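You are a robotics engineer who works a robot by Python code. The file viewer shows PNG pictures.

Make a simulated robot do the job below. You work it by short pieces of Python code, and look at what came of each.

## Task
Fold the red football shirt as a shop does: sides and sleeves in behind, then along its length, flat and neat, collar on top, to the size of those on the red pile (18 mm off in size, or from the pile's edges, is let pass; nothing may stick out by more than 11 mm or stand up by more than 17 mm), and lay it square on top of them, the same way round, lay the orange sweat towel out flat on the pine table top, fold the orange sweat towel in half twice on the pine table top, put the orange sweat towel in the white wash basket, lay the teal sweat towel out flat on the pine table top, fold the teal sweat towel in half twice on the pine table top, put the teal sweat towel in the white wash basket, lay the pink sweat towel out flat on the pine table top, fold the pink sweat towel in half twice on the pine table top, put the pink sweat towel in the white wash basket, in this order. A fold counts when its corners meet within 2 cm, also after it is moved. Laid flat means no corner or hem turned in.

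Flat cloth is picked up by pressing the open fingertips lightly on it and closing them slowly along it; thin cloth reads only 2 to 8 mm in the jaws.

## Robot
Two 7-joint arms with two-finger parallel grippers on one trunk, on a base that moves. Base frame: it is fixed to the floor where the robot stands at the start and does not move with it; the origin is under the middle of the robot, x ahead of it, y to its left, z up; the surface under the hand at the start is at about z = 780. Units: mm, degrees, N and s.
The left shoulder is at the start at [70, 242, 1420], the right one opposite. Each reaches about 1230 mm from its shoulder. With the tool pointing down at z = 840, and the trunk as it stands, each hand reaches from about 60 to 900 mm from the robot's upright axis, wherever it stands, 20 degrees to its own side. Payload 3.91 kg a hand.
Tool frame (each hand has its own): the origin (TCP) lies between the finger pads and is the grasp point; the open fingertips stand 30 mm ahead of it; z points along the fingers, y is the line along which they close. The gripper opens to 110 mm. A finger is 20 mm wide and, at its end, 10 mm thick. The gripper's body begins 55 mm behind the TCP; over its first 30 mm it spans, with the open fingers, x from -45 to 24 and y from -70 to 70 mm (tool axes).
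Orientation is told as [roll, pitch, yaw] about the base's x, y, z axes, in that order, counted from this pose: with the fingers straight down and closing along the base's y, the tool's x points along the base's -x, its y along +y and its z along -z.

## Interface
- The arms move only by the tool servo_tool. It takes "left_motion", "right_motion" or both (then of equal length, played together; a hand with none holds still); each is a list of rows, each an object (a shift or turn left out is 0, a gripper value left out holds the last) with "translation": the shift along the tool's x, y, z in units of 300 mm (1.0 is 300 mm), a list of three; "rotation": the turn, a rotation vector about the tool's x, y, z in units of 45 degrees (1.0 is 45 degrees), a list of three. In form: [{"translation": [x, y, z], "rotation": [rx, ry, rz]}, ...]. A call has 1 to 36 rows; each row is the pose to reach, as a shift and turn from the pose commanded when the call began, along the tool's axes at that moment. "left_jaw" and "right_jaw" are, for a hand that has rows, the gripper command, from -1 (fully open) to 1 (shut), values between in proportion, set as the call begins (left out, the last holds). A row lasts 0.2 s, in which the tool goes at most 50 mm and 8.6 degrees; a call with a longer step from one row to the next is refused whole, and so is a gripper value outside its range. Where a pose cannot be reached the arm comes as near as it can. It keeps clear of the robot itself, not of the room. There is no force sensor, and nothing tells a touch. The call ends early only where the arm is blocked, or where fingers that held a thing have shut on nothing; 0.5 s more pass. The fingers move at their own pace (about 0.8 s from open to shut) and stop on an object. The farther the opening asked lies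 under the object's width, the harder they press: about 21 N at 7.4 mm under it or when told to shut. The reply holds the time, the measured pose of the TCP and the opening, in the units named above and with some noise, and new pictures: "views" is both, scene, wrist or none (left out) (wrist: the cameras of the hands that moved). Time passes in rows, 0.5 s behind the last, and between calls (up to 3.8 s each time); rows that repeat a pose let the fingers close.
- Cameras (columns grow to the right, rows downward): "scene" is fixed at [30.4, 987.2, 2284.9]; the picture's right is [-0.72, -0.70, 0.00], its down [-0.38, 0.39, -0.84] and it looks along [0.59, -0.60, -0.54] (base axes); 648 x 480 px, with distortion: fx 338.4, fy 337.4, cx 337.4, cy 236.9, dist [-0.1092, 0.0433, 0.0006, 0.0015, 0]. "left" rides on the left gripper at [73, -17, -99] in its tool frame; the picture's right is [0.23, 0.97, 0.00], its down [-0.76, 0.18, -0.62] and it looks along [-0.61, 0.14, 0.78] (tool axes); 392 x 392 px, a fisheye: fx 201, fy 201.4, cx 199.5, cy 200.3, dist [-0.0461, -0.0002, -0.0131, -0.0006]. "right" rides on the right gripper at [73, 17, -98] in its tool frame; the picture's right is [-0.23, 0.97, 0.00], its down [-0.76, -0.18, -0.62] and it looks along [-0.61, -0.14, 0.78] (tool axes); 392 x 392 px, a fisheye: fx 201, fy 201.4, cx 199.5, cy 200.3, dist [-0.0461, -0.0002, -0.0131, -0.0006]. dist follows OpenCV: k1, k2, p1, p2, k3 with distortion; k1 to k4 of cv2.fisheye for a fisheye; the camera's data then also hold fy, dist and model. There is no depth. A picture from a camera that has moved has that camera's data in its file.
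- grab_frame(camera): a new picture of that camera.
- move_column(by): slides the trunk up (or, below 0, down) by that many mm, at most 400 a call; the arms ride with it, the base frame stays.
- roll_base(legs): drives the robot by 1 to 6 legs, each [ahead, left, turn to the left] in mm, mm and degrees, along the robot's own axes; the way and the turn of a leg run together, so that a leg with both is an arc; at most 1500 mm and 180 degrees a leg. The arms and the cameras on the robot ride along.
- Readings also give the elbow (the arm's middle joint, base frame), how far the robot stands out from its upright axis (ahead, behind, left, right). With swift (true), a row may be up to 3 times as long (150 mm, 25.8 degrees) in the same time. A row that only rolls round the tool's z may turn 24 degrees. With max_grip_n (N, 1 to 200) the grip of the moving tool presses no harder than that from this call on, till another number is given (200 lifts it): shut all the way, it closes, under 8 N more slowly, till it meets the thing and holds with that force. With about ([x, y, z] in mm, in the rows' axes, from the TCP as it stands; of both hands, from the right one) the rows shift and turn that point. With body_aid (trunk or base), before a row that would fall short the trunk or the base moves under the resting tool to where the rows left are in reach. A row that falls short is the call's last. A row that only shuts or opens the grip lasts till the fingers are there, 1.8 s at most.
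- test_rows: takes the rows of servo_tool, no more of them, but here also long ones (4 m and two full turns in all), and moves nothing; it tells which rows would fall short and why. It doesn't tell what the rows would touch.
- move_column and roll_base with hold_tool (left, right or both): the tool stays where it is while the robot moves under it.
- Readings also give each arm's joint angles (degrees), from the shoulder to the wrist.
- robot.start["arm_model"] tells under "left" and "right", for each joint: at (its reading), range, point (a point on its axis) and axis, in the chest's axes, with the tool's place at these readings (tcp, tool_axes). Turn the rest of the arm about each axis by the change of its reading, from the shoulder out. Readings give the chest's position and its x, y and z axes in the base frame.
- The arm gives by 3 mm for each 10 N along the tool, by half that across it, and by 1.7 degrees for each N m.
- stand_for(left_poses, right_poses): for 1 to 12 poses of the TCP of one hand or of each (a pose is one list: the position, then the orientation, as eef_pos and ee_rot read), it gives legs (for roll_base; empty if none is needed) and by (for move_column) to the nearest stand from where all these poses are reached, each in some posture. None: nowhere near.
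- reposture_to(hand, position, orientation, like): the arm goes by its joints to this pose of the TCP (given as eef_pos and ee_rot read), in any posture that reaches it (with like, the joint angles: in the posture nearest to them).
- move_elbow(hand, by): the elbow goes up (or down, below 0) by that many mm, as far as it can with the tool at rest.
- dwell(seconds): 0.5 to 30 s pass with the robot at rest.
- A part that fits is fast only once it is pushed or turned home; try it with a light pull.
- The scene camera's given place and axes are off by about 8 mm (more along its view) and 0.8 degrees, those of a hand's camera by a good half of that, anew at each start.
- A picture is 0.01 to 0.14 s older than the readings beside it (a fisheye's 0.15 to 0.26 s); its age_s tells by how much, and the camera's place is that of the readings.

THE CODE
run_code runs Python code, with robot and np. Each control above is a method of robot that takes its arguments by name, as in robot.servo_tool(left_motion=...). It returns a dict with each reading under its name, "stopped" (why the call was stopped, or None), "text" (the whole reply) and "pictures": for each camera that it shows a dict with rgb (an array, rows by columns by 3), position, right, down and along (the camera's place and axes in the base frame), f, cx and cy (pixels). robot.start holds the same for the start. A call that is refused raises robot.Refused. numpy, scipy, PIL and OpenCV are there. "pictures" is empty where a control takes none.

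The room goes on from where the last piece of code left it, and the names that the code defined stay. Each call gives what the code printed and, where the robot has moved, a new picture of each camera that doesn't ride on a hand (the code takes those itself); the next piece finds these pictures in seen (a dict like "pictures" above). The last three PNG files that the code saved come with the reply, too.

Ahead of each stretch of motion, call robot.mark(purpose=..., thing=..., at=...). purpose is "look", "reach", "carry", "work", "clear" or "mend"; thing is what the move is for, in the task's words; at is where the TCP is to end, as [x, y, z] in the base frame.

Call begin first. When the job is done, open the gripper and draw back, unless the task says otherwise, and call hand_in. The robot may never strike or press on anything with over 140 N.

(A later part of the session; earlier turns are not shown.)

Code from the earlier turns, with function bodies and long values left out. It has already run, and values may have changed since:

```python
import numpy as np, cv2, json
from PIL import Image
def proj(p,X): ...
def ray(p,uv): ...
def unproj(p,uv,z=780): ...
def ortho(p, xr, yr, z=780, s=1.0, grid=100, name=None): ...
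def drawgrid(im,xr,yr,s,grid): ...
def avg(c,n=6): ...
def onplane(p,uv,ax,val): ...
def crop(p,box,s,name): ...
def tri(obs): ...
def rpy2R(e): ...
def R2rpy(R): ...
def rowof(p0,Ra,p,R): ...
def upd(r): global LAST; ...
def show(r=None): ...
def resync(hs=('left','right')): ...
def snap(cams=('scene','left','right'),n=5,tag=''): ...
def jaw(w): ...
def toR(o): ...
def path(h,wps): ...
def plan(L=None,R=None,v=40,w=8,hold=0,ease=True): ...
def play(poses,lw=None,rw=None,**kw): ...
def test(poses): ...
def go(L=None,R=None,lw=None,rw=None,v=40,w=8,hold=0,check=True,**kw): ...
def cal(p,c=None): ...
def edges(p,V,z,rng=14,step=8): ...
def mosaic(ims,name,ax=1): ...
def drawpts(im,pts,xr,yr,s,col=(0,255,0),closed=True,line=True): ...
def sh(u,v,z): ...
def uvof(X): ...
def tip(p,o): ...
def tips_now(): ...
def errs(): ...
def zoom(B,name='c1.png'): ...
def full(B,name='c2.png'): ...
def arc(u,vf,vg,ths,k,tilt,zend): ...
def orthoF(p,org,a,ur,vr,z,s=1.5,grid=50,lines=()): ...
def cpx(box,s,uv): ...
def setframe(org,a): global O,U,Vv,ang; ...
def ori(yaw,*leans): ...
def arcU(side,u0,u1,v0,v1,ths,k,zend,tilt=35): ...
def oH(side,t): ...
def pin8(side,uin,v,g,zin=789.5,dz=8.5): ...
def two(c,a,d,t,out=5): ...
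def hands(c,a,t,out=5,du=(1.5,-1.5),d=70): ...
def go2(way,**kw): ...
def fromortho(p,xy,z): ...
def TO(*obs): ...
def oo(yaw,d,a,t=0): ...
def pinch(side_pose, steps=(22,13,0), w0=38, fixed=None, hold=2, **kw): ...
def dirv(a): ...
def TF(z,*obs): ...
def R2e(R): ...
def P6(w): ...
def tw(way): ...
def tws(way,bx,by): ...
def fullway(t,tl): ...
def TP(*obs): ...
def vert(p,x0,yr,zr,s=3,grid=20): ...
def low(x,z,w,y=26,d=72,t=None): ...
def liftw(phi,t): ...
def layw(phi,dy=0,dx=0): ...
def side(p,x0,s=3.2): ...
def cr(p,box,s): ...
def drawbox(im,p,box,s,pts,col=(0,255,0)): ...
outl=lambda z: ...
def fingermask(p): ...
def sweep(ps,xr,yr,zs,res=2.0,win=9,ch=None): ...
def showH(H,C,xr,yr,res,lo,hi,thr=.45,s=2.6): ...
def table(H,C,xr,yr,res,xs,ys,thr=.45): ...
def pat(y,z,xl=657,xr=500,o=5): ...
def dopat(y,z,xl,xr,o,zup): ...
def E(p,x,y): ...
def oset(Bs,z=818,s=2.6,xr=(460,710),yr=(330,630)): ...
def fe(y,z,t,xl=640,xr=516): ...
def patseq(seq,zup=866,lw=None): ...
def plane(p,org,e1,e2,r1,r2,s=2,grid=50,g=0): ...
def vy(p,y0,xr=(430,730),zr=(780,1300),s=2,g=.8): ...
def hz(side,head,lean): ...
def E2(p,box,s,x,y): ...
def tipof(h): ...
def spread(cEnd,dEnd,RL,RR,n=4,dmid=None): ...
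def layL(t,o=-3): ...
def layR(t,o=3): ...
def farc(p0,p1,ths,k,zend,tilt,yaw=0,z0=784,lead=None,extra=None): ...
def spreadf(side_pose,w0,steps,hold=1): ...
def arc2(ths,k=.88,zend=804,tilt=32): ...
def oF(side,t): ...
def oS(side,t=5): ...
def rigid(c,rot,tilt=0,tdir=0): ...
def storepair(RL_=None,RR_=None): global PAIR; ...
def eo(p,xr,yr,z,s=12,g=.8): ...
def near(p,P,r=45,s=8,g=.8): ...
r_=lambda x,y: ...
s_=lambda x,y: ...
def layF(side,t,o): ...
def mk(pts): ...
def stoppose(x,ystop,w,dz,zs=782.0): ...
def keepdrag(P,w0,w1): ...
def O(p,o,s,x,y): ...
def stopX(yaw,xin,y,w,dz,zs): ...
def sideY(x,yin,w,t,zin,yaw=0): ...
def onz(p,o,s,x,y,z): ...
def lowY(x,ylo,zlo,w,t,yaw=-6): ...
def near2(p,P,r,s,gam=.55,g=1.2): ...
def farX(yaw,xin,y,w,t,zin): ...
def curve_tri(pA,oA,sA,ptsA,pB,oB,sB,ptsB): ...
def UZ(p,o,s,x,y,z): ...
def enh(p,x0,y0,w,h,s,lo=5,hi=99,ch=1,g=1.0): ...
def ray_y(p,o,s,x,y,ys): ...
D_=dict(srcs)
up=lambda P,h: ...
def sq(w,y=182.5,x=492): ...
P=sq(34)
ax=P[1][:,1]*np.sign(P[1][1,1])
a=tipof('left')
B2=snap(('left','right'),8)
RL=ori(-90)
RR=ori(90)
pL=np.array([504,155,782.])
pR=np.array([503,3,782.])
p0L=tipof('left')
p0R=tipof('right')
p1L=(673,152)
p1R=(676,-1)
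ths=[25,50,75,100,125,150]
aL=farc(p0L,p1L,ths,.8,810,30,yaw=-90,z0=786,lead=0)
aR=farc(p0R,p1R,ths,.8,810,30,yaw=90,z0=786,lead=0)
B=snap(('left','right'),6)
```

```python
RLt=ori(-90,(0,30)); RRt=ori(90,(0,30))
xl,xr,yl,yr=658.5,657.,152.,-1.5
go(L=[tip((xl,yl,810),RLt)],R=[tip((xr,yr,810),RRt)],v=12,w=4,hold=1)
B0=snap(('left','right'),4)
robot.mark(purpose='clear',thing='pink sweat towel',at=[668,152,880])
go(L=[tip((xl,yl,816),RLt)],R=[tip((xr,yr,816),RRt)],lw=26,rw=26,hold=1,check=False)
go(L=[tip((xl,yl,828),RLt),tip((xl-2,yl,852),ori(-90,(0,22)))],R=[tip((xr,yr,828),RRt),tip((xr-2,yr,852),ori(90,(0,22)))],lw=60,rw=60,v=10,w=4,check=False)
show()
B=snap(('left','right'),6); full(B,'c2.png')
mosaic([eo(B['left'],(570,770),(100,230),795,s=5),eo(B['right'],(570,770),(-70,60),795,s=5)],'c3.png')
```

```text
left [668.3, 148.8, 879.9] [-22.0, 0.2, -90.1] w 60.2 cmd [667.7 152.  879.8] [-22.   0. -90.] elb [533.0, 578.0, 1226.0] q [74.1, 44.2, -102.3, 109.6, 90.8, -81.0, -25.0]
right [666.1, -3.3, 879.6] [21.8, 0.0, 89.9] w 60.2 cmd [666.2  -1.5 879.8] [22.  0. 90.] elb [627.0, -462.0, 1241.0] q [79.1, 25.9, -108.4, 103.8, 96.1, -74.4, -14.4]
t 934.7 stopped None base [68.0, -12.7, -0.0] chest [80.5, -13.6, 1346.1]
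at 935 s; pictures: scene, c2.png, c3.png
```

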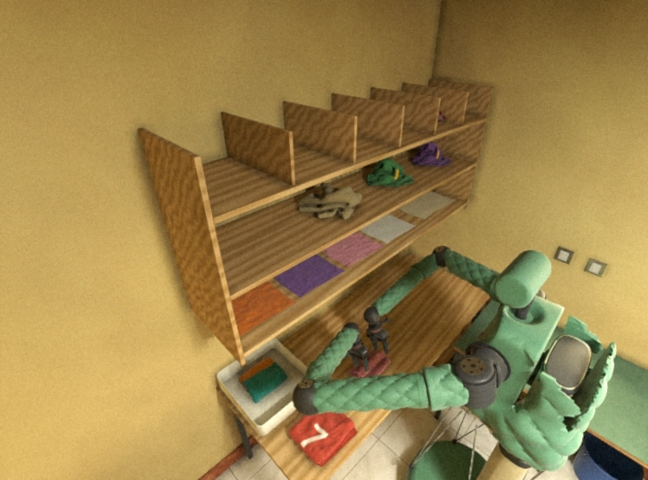

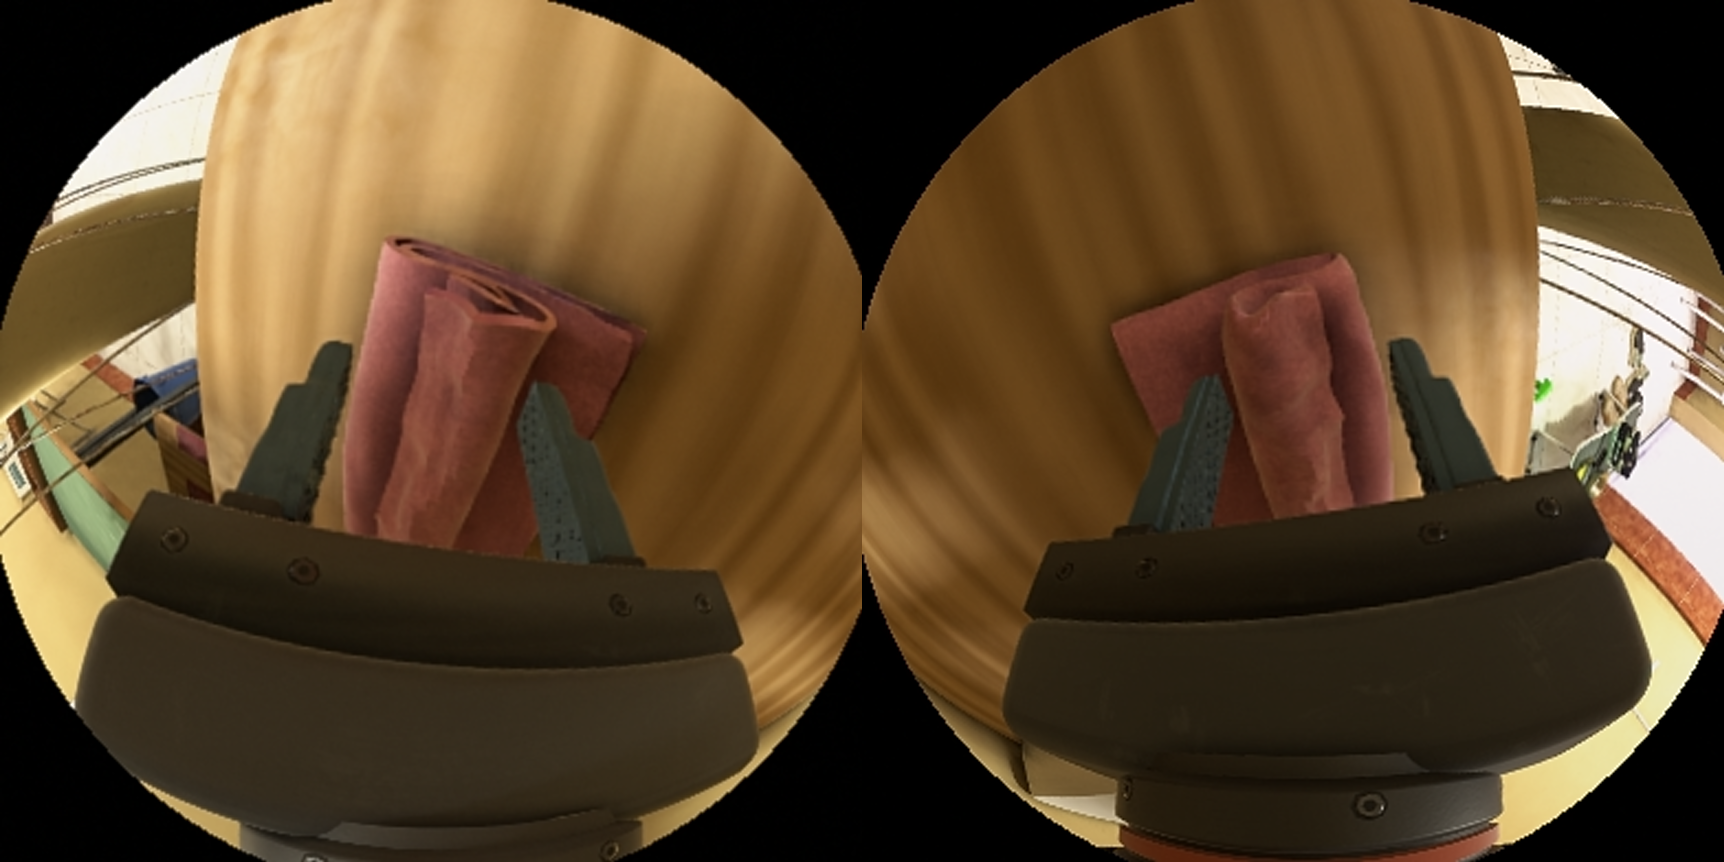

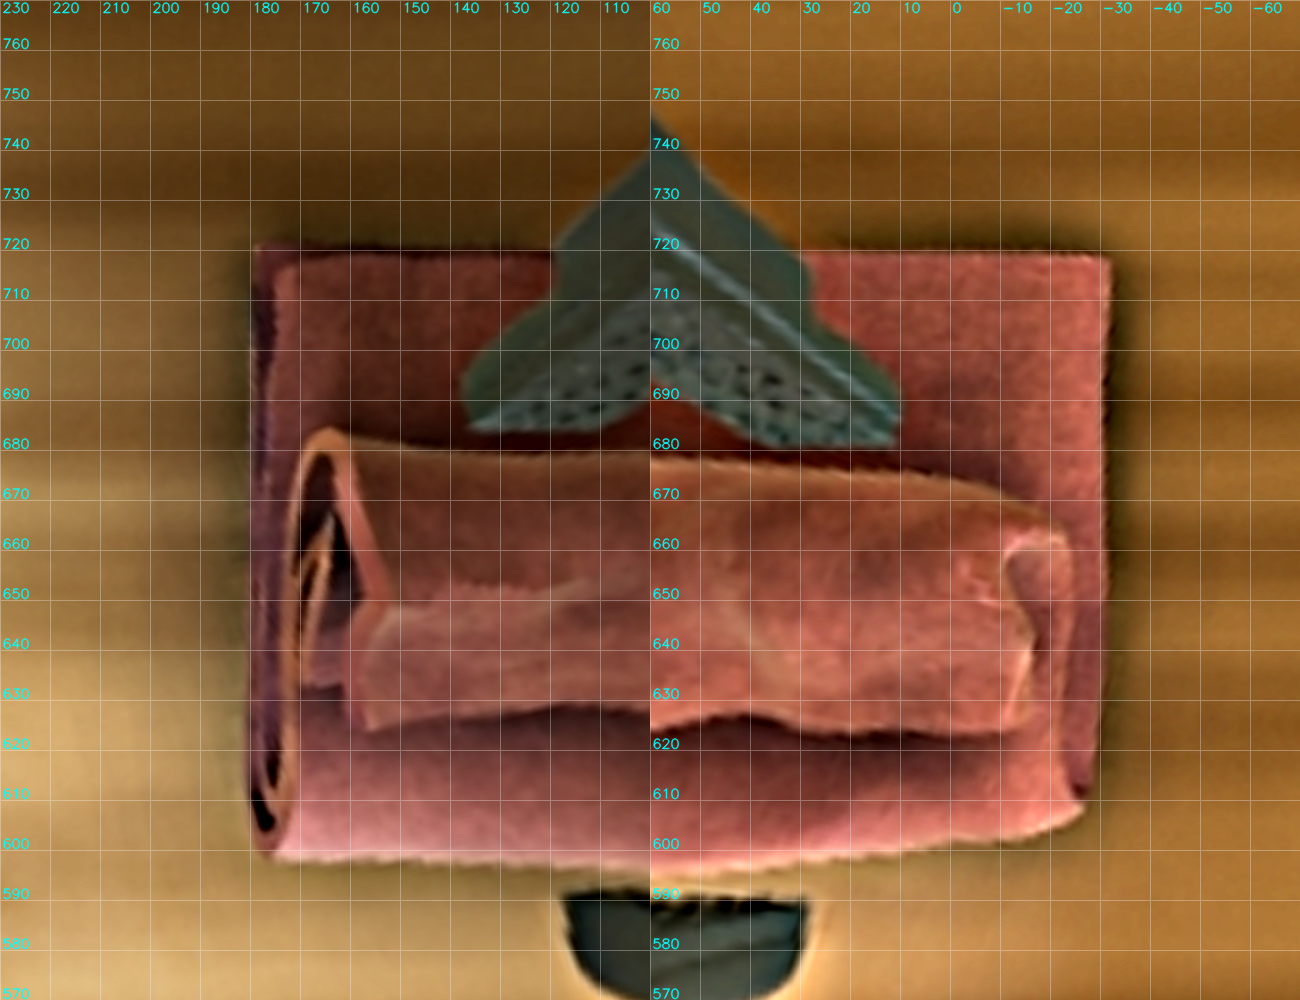

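```python
B=snap(('left','right','scene'),16)
a,o=near(B['left'],(655,174,800),r=65,s=12,g=1.3); Image.fromarray(a[250:1150]).save('c1.png')
a,o=near(B0['left'],(655,174,800),r=65,s=12,g=1.3); Image.fromarray(a[250:1150]).save('c2.png')
print(cal(B['left'])['position'],cal(B0['left'])['position'])
```

```text
[689.29664338 221.79046547 977.26889492] [707.57189122 222.48028318 930.23016027]
at 935 s; pictures: c1.png, c2.png
```

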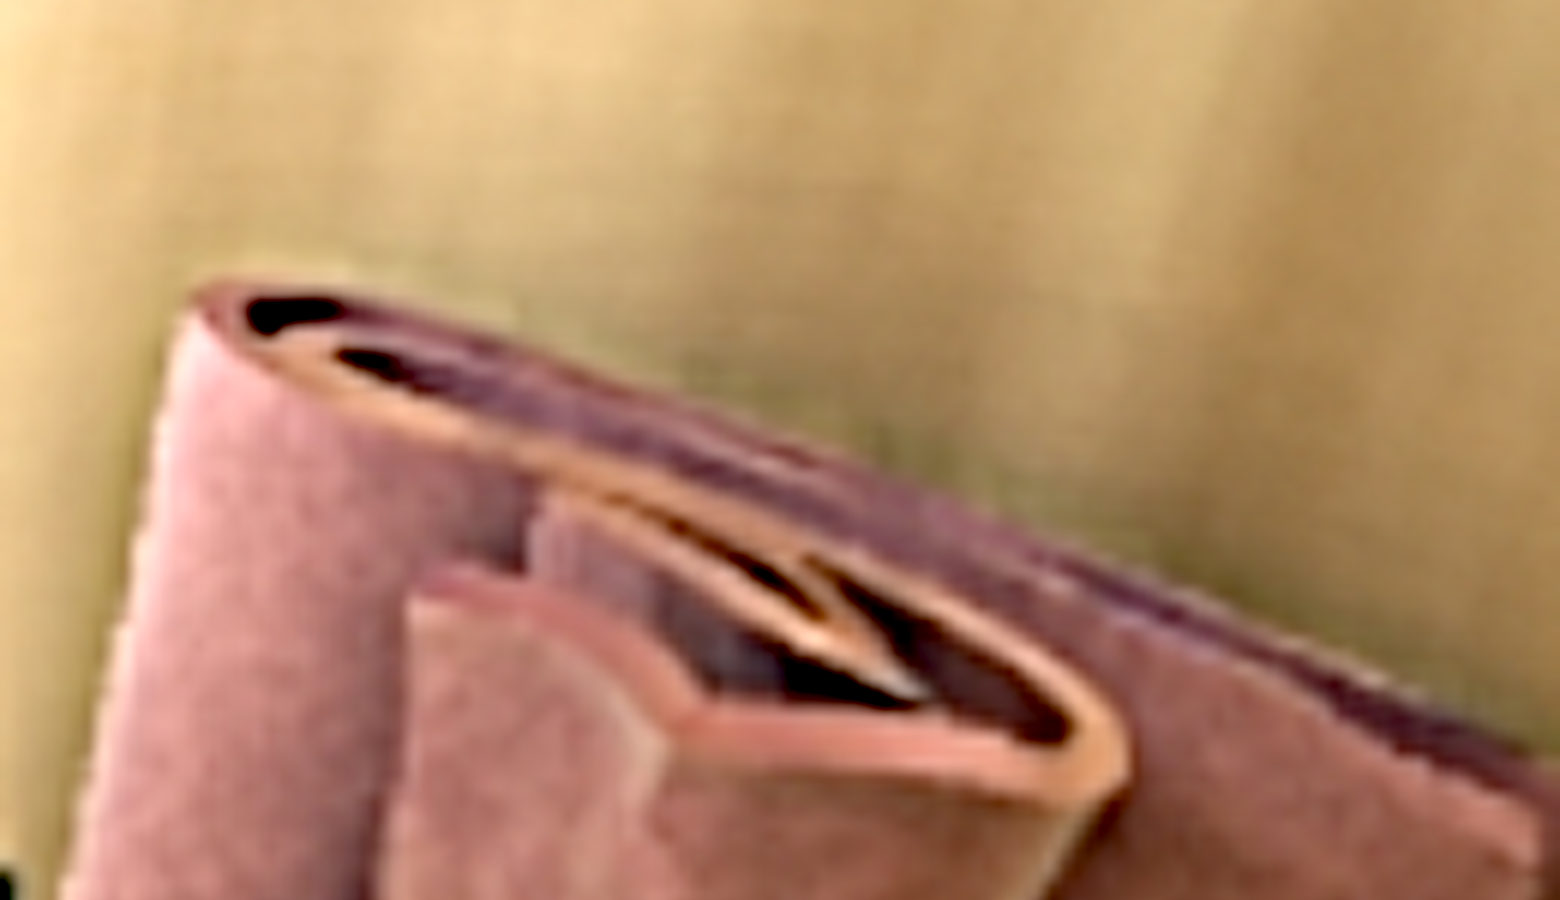

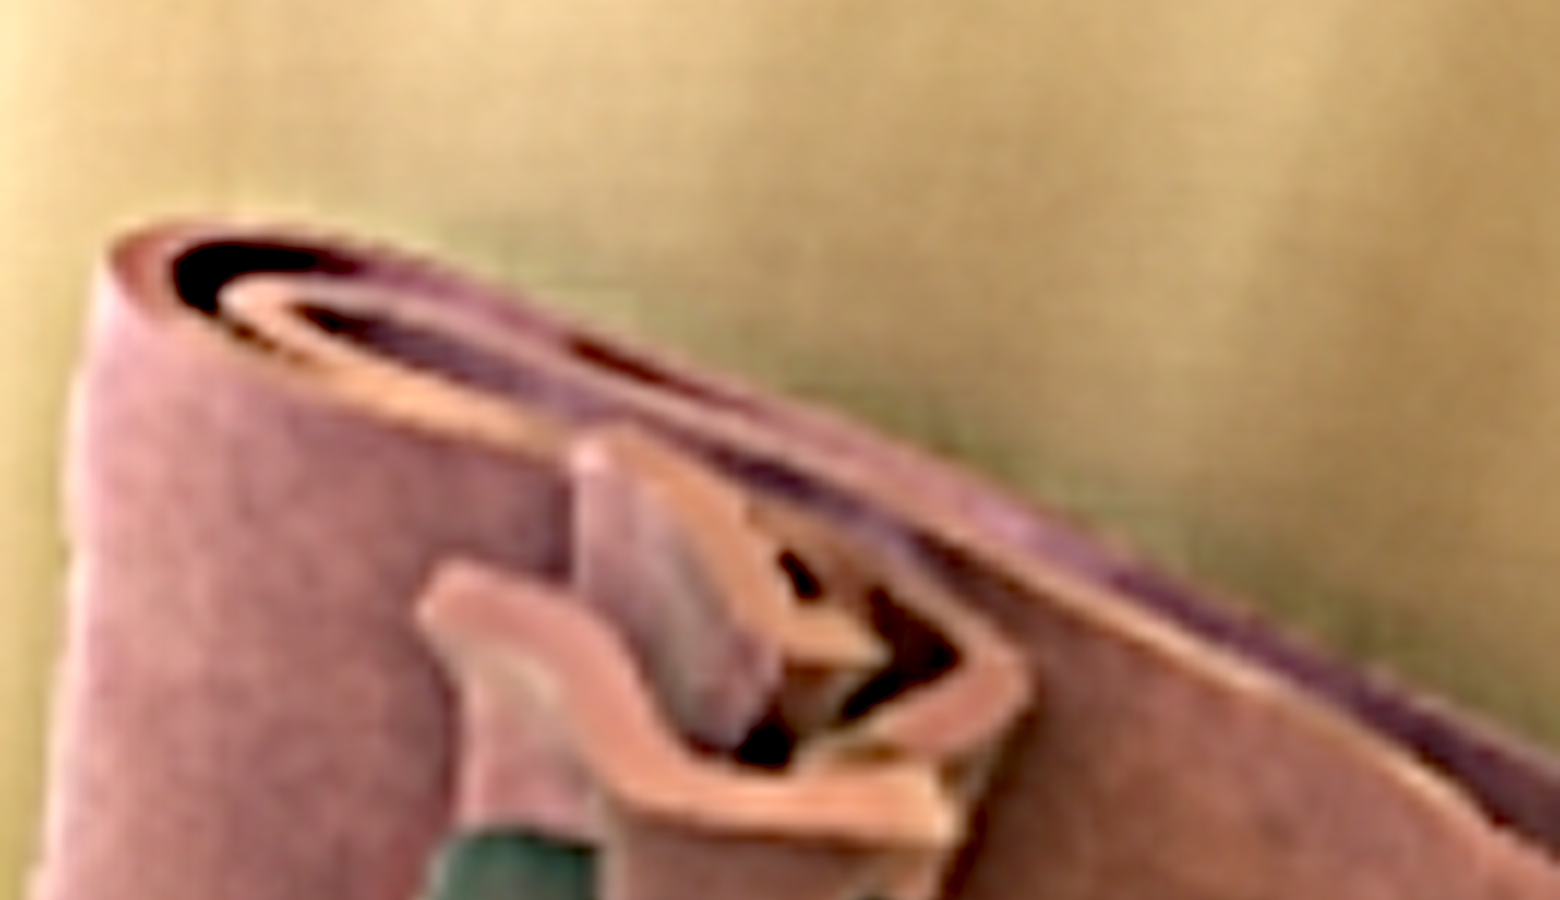

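```python
robot.mark(purpose='mend',thing='pink sweat towel: even out the inner ply',at=[649,166,816])
P=stopX(-90,606,166,86,3.8,784.6)
go(L=[up(P,48),up(P,26)],lw=86,v=25,w=7)
B1=snap(('left',),6)
go(L=[P],v=8,hold=1); show()
B2=snap(('left',),8)
mosaic([eo(b['left'],(570,750),(130,210),z,s=6) for b,z in((B1,793),(B2,789))],'c1.png')
a,o=near(B2['left'],(655,174,795),r=100,s=8,g=1.2); Image.fromarray(a[400:1150]).save('c2.png')
```

```text
left [648.8, 163.3, 819.4] [1.8, -0.2, -90.2] w 86.1 cmd [647.8 166.  816.7] [  2.3   0.  -90. ] elb [497.0, 606.0, 1203.0] q [69.7, 48.2, -106.2, 118.0, 59.4, -69.4, -12.4]
right [666.1, -3.2, 880.0] [21.8, -0.1, 89.9] w 60.2 cmd [666.2  -1.5 879.8] [22.  0. 90.] elb [627.0, -462.0, 1241.0] q [79.1, 25.9, -108.3, 103.6, 96.2, -74.4, -14.6]
t 937.7 stopped None base [68.0, -12.7, -0.0] chest [79.0, -13.4, 1346.1]
at 938 s; pictures: scene, c1.png, c2.png
```

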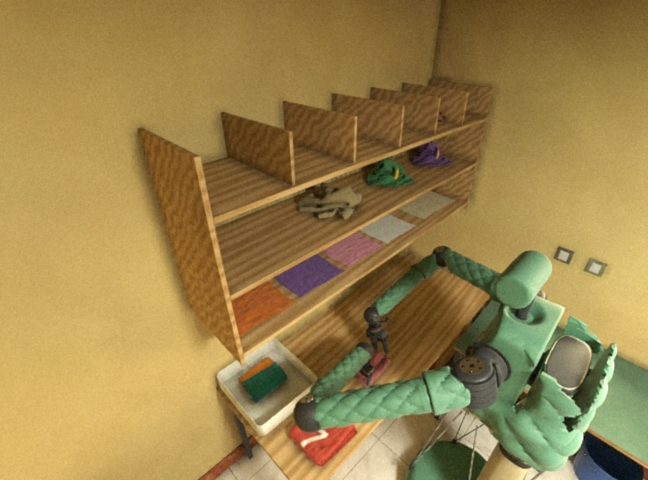

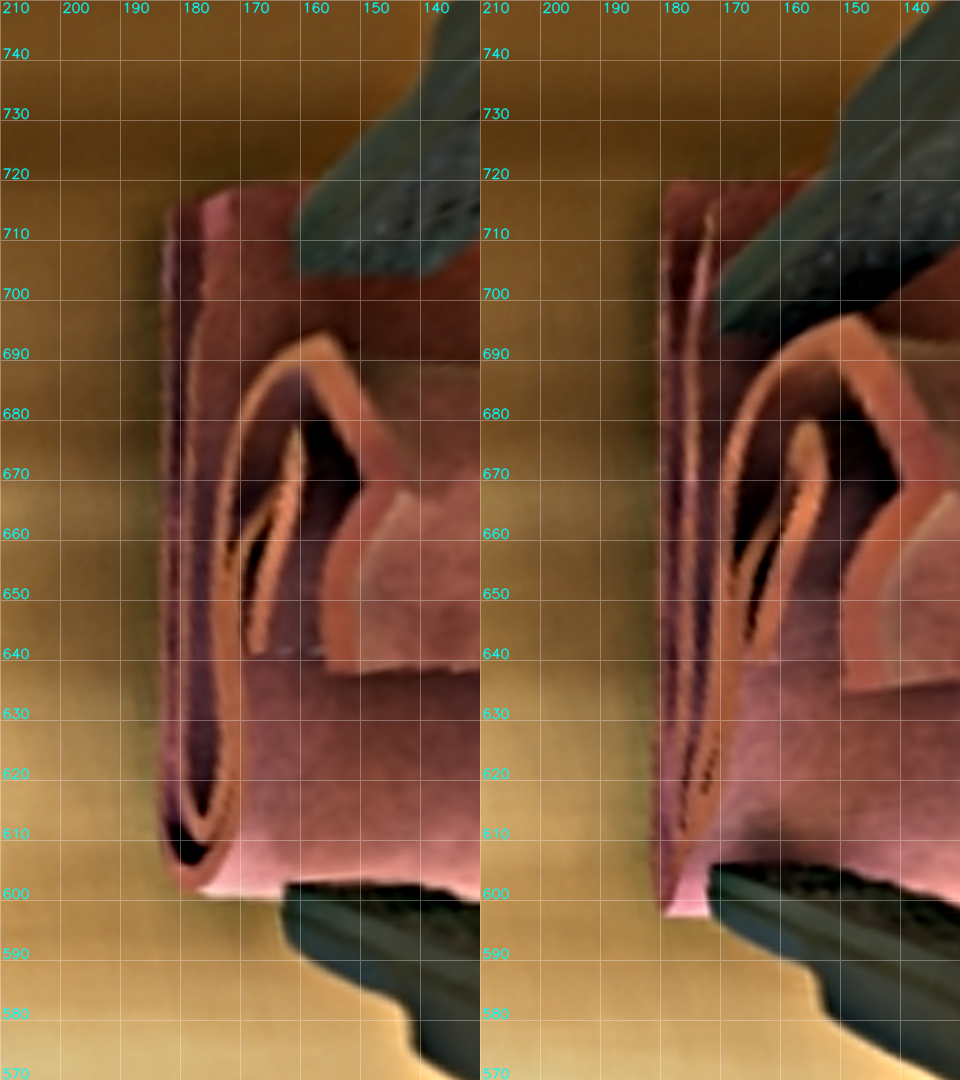

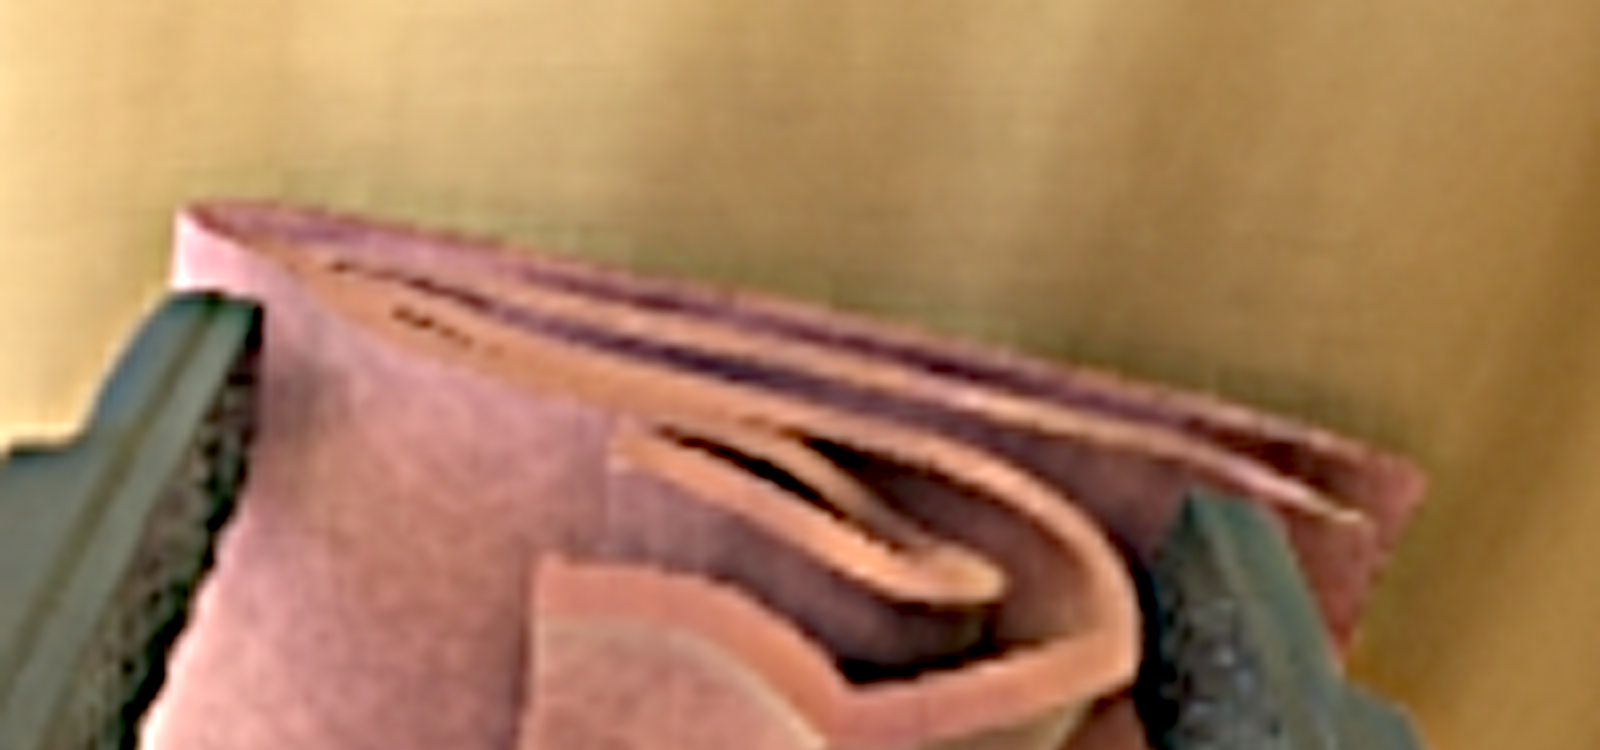

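```python
go(L=[stopX(-90,606,166,86,1.8,785.0)],v=8,check=False)
go(L=[stopX(-90,606,166,98,1.8,785.0)],lw=98,v=8,hold=1,check=False); show()
B3=snap(('left',),8)
mosaic([eo(b['left'],(570,750),(130,210),z,s=6) for b,z in((B2,787),(B3,787))],'c1.png')
a,o=near(B3['left'],(660,174,795),r=100,s=8,g=1.2); Image.fromarray(a[400:1150]).save('c2.png')
```

```text
left [654.6, 163.1, 817.6] [0.7, 0.2, -90.2] w 98.3 cmd [654.5 166.  816. ] [  1.   0. -90.] elb [503.0, 602.0, 1205.0] q [70.5, 47.5, -106.8, 116.9, 61.3, -69.5, -13.3]
right [666.4, -3.3, 879.8] [21.9, -0.1, 89.9] w 60.2 cmd [666.2  -1.5 879.8] [22.  0. 90.] elb [627.0, -462.0, 1240.0] q [79.1, 25.8, -108.3, 103.6, 96.2, -74.4, -14.6]
t 938.8 stopped None base [67.9, -12.7, -0.0] chest [79.4, -13.6, 1345.5]
at 939 s; pictures: scene, c1.png, c2.png
```

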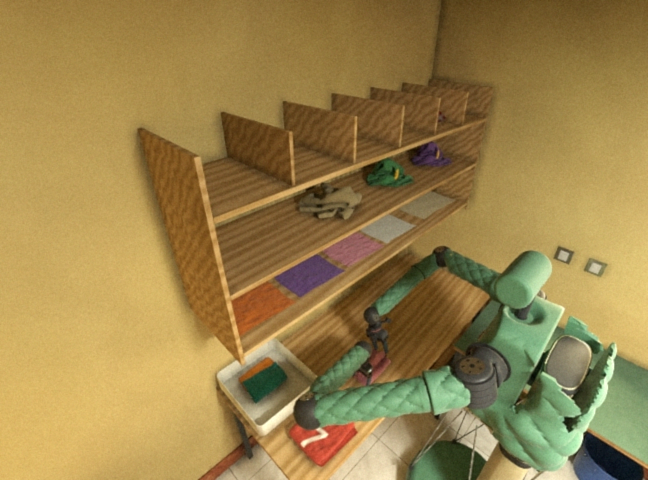

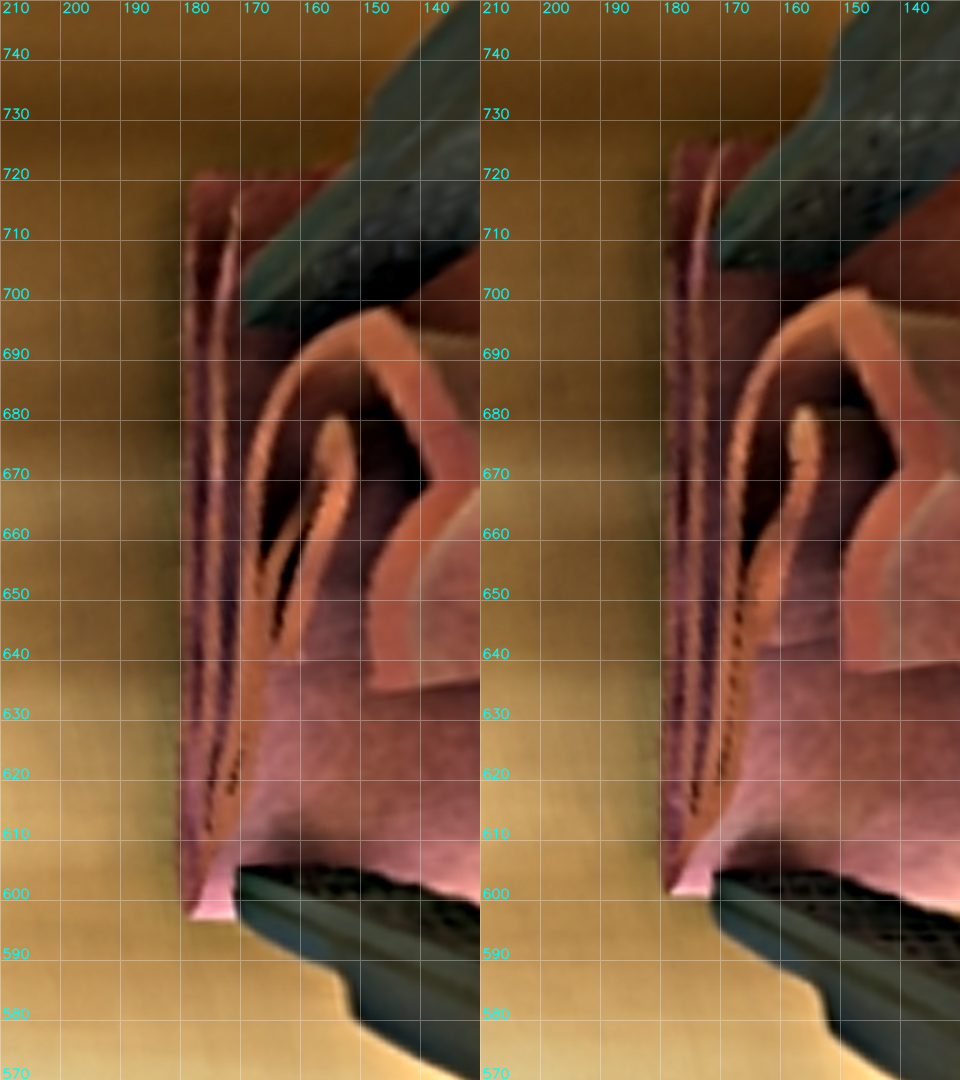

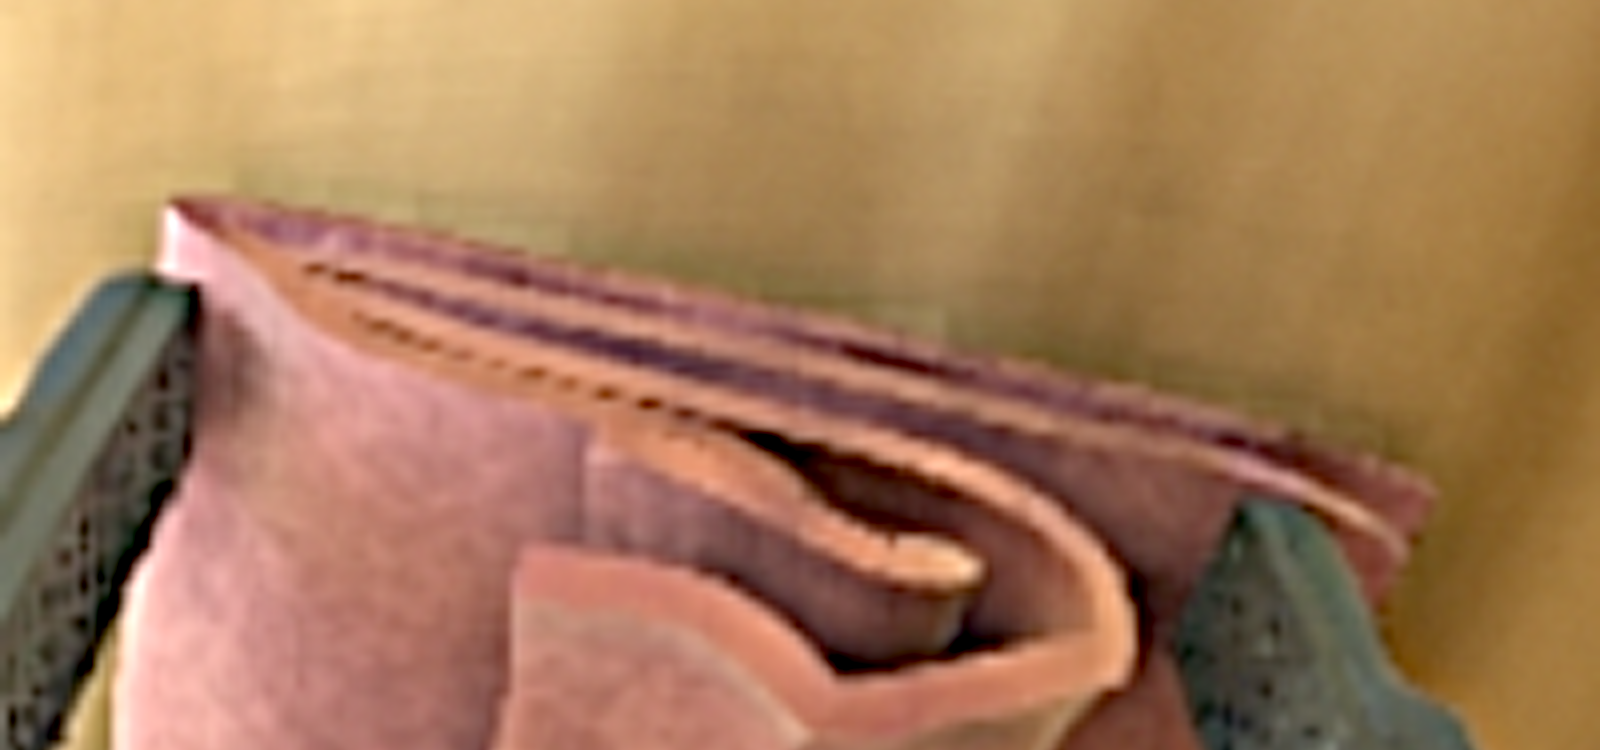

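```python
Rp=ori(90,(-90,8)); pp=np.array([708,58,786.6])
P1_=stopX(-90,605,166,98,1.0,791.5)
go(L=[stopX(-90,606,166,98,1.8,785.0)]*3,R=[tip((695,35,835),ori(90,(0,8))),tip(pp+[0,0,18],Rp),tip(pp,Rp)],rw=0,v=22,w=7)
go(L=[P1_],v=8,check=False)
B1=snap(('left','right'),6)
go(L=[stopX(-90,580,166,98,1.0,791.5)],v=7,hold=1,check=False); show()
B2=snap(('left','right'),8)
mosaic([eo(b['left'],(570,750),(130,210),z,s=6) for b,z in((B1,790),(B2,790))],'c1.png')
a,o=near(B2['left'],(650,174,795),r=100,s=8,g=1.2); Image.fromarray(a[400:1150]).save('c2.png')
```

```text
left [628.7, 163.5, 822.6] [0.7, 0.2, -89.9] w 98.3 cmd [628.7 166.  822. ] [  0.5   0.  -90. ] elb [494.0, 610.0, 1203.0] q [69.8, 48.7, -106.8, 120.1, 59.6, -70.4, -10.9]
right [707.6, 52.6, 817.6] [-0.1, -8.1, 90.1] w 0.0 cmd [708.   53.8 816.3] [ 0. -8. 90.] elb [633.0, -430.0, 1212.0] q [76.4, 22.2, -111.2, 102.2, 70.8, -59.5, -3.9]
t 942.4 stopped None base [68.0, -12.7, -0.0] chest [79.2, -12.8, 1344.9]
at 942 s; pictures: scene, c1.png, c2.png
```

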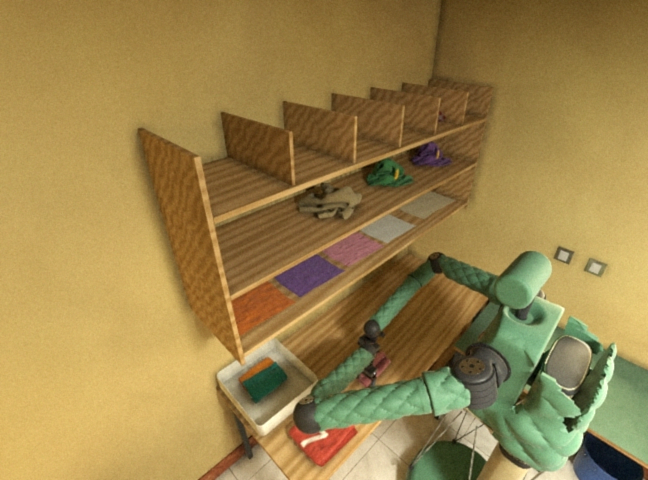

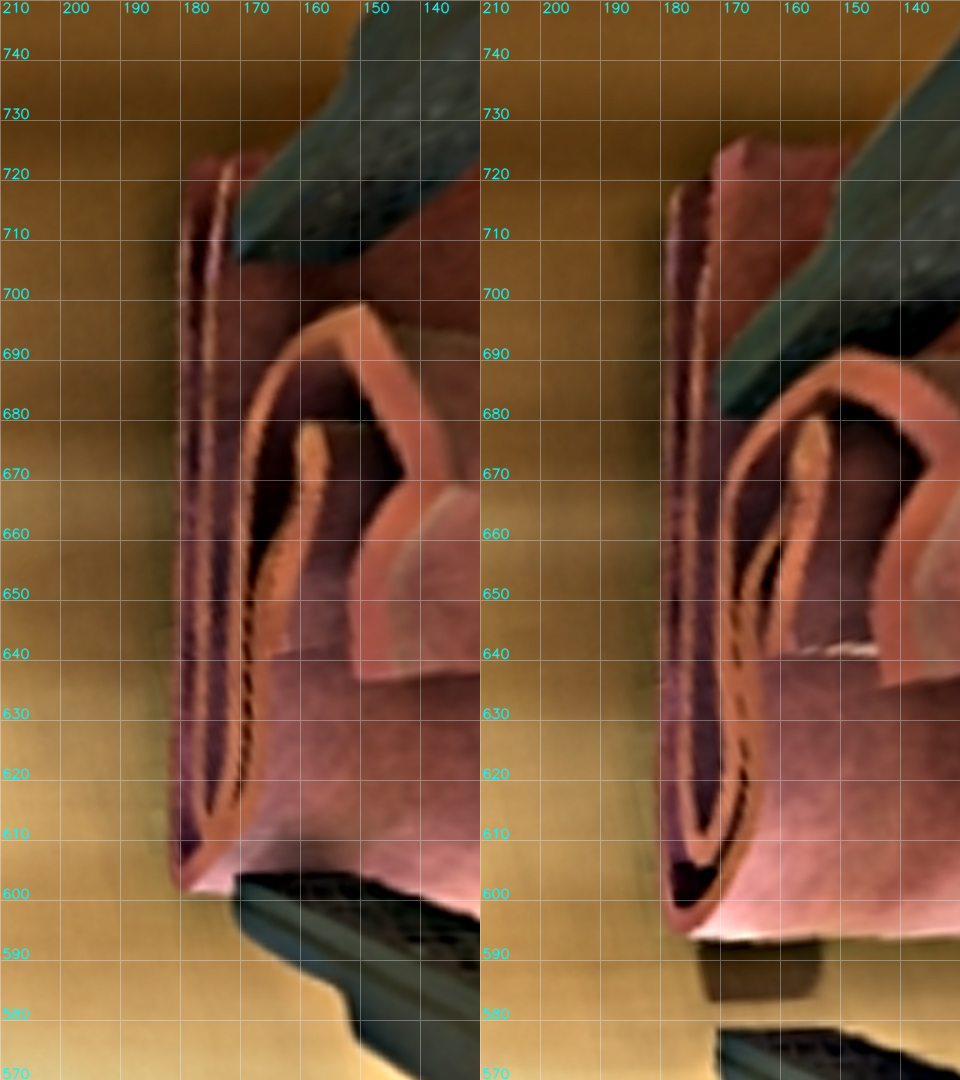

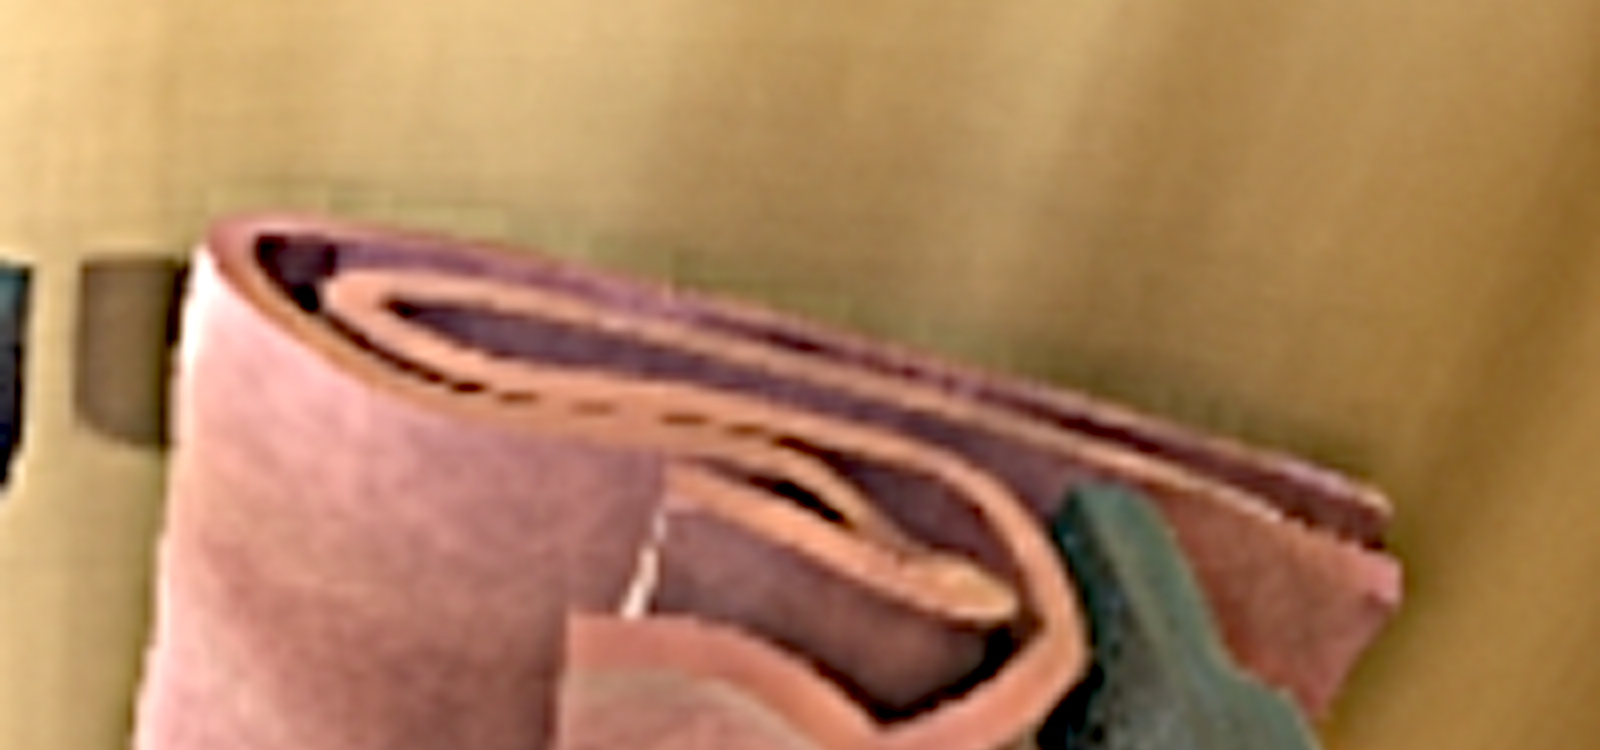

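```python
go(L=[stopX(-90,565,166,98,1.0,791.5)],v=6,hold=1,check=False); show()
B3=snap(('left','right'),8)
mosaic([eo(b['left'],(570,750),(130,210),z,s=6) for b,z in((B2,790),(B3,790))]+[eo(B3['right'],(570,750),(-50,70),790,s=6)],'c1.png')
a,o=near(B3['left'],(640,174,795),r=100,s=8,g=1.2); Image.fromarray(a[400:1150]).save('c2.png')
```

```text
left [614.4, 163.8, 821.9] [0.7, 0.1, -90.0] w 98.3 cmd [613.7 166.  822. ] [  0.5   0.  -90. ] elb [489.0, 613.0, 1201.0] q [69.2, 49.2, -107.1, 121.6, 58.4, -70.7, -9.7]
right [707.6, 52.6, 817.6] [-0.1, -8.1, 90.1] w 0.0 cmd [708.   53.8 816.3] [ 0. -8. 90.] elb [633.0, -430.0, 1212.0] q [76.4, 22.2, -111.2, 102.2, 70.8, -59.5, -3.9]
t 943.5 stopped None base [68.0, -12.7, -0.0] chest [79.1, -12.8, 1344.9]
at 944 s; pictures: scene, c1.png, c2.png
```

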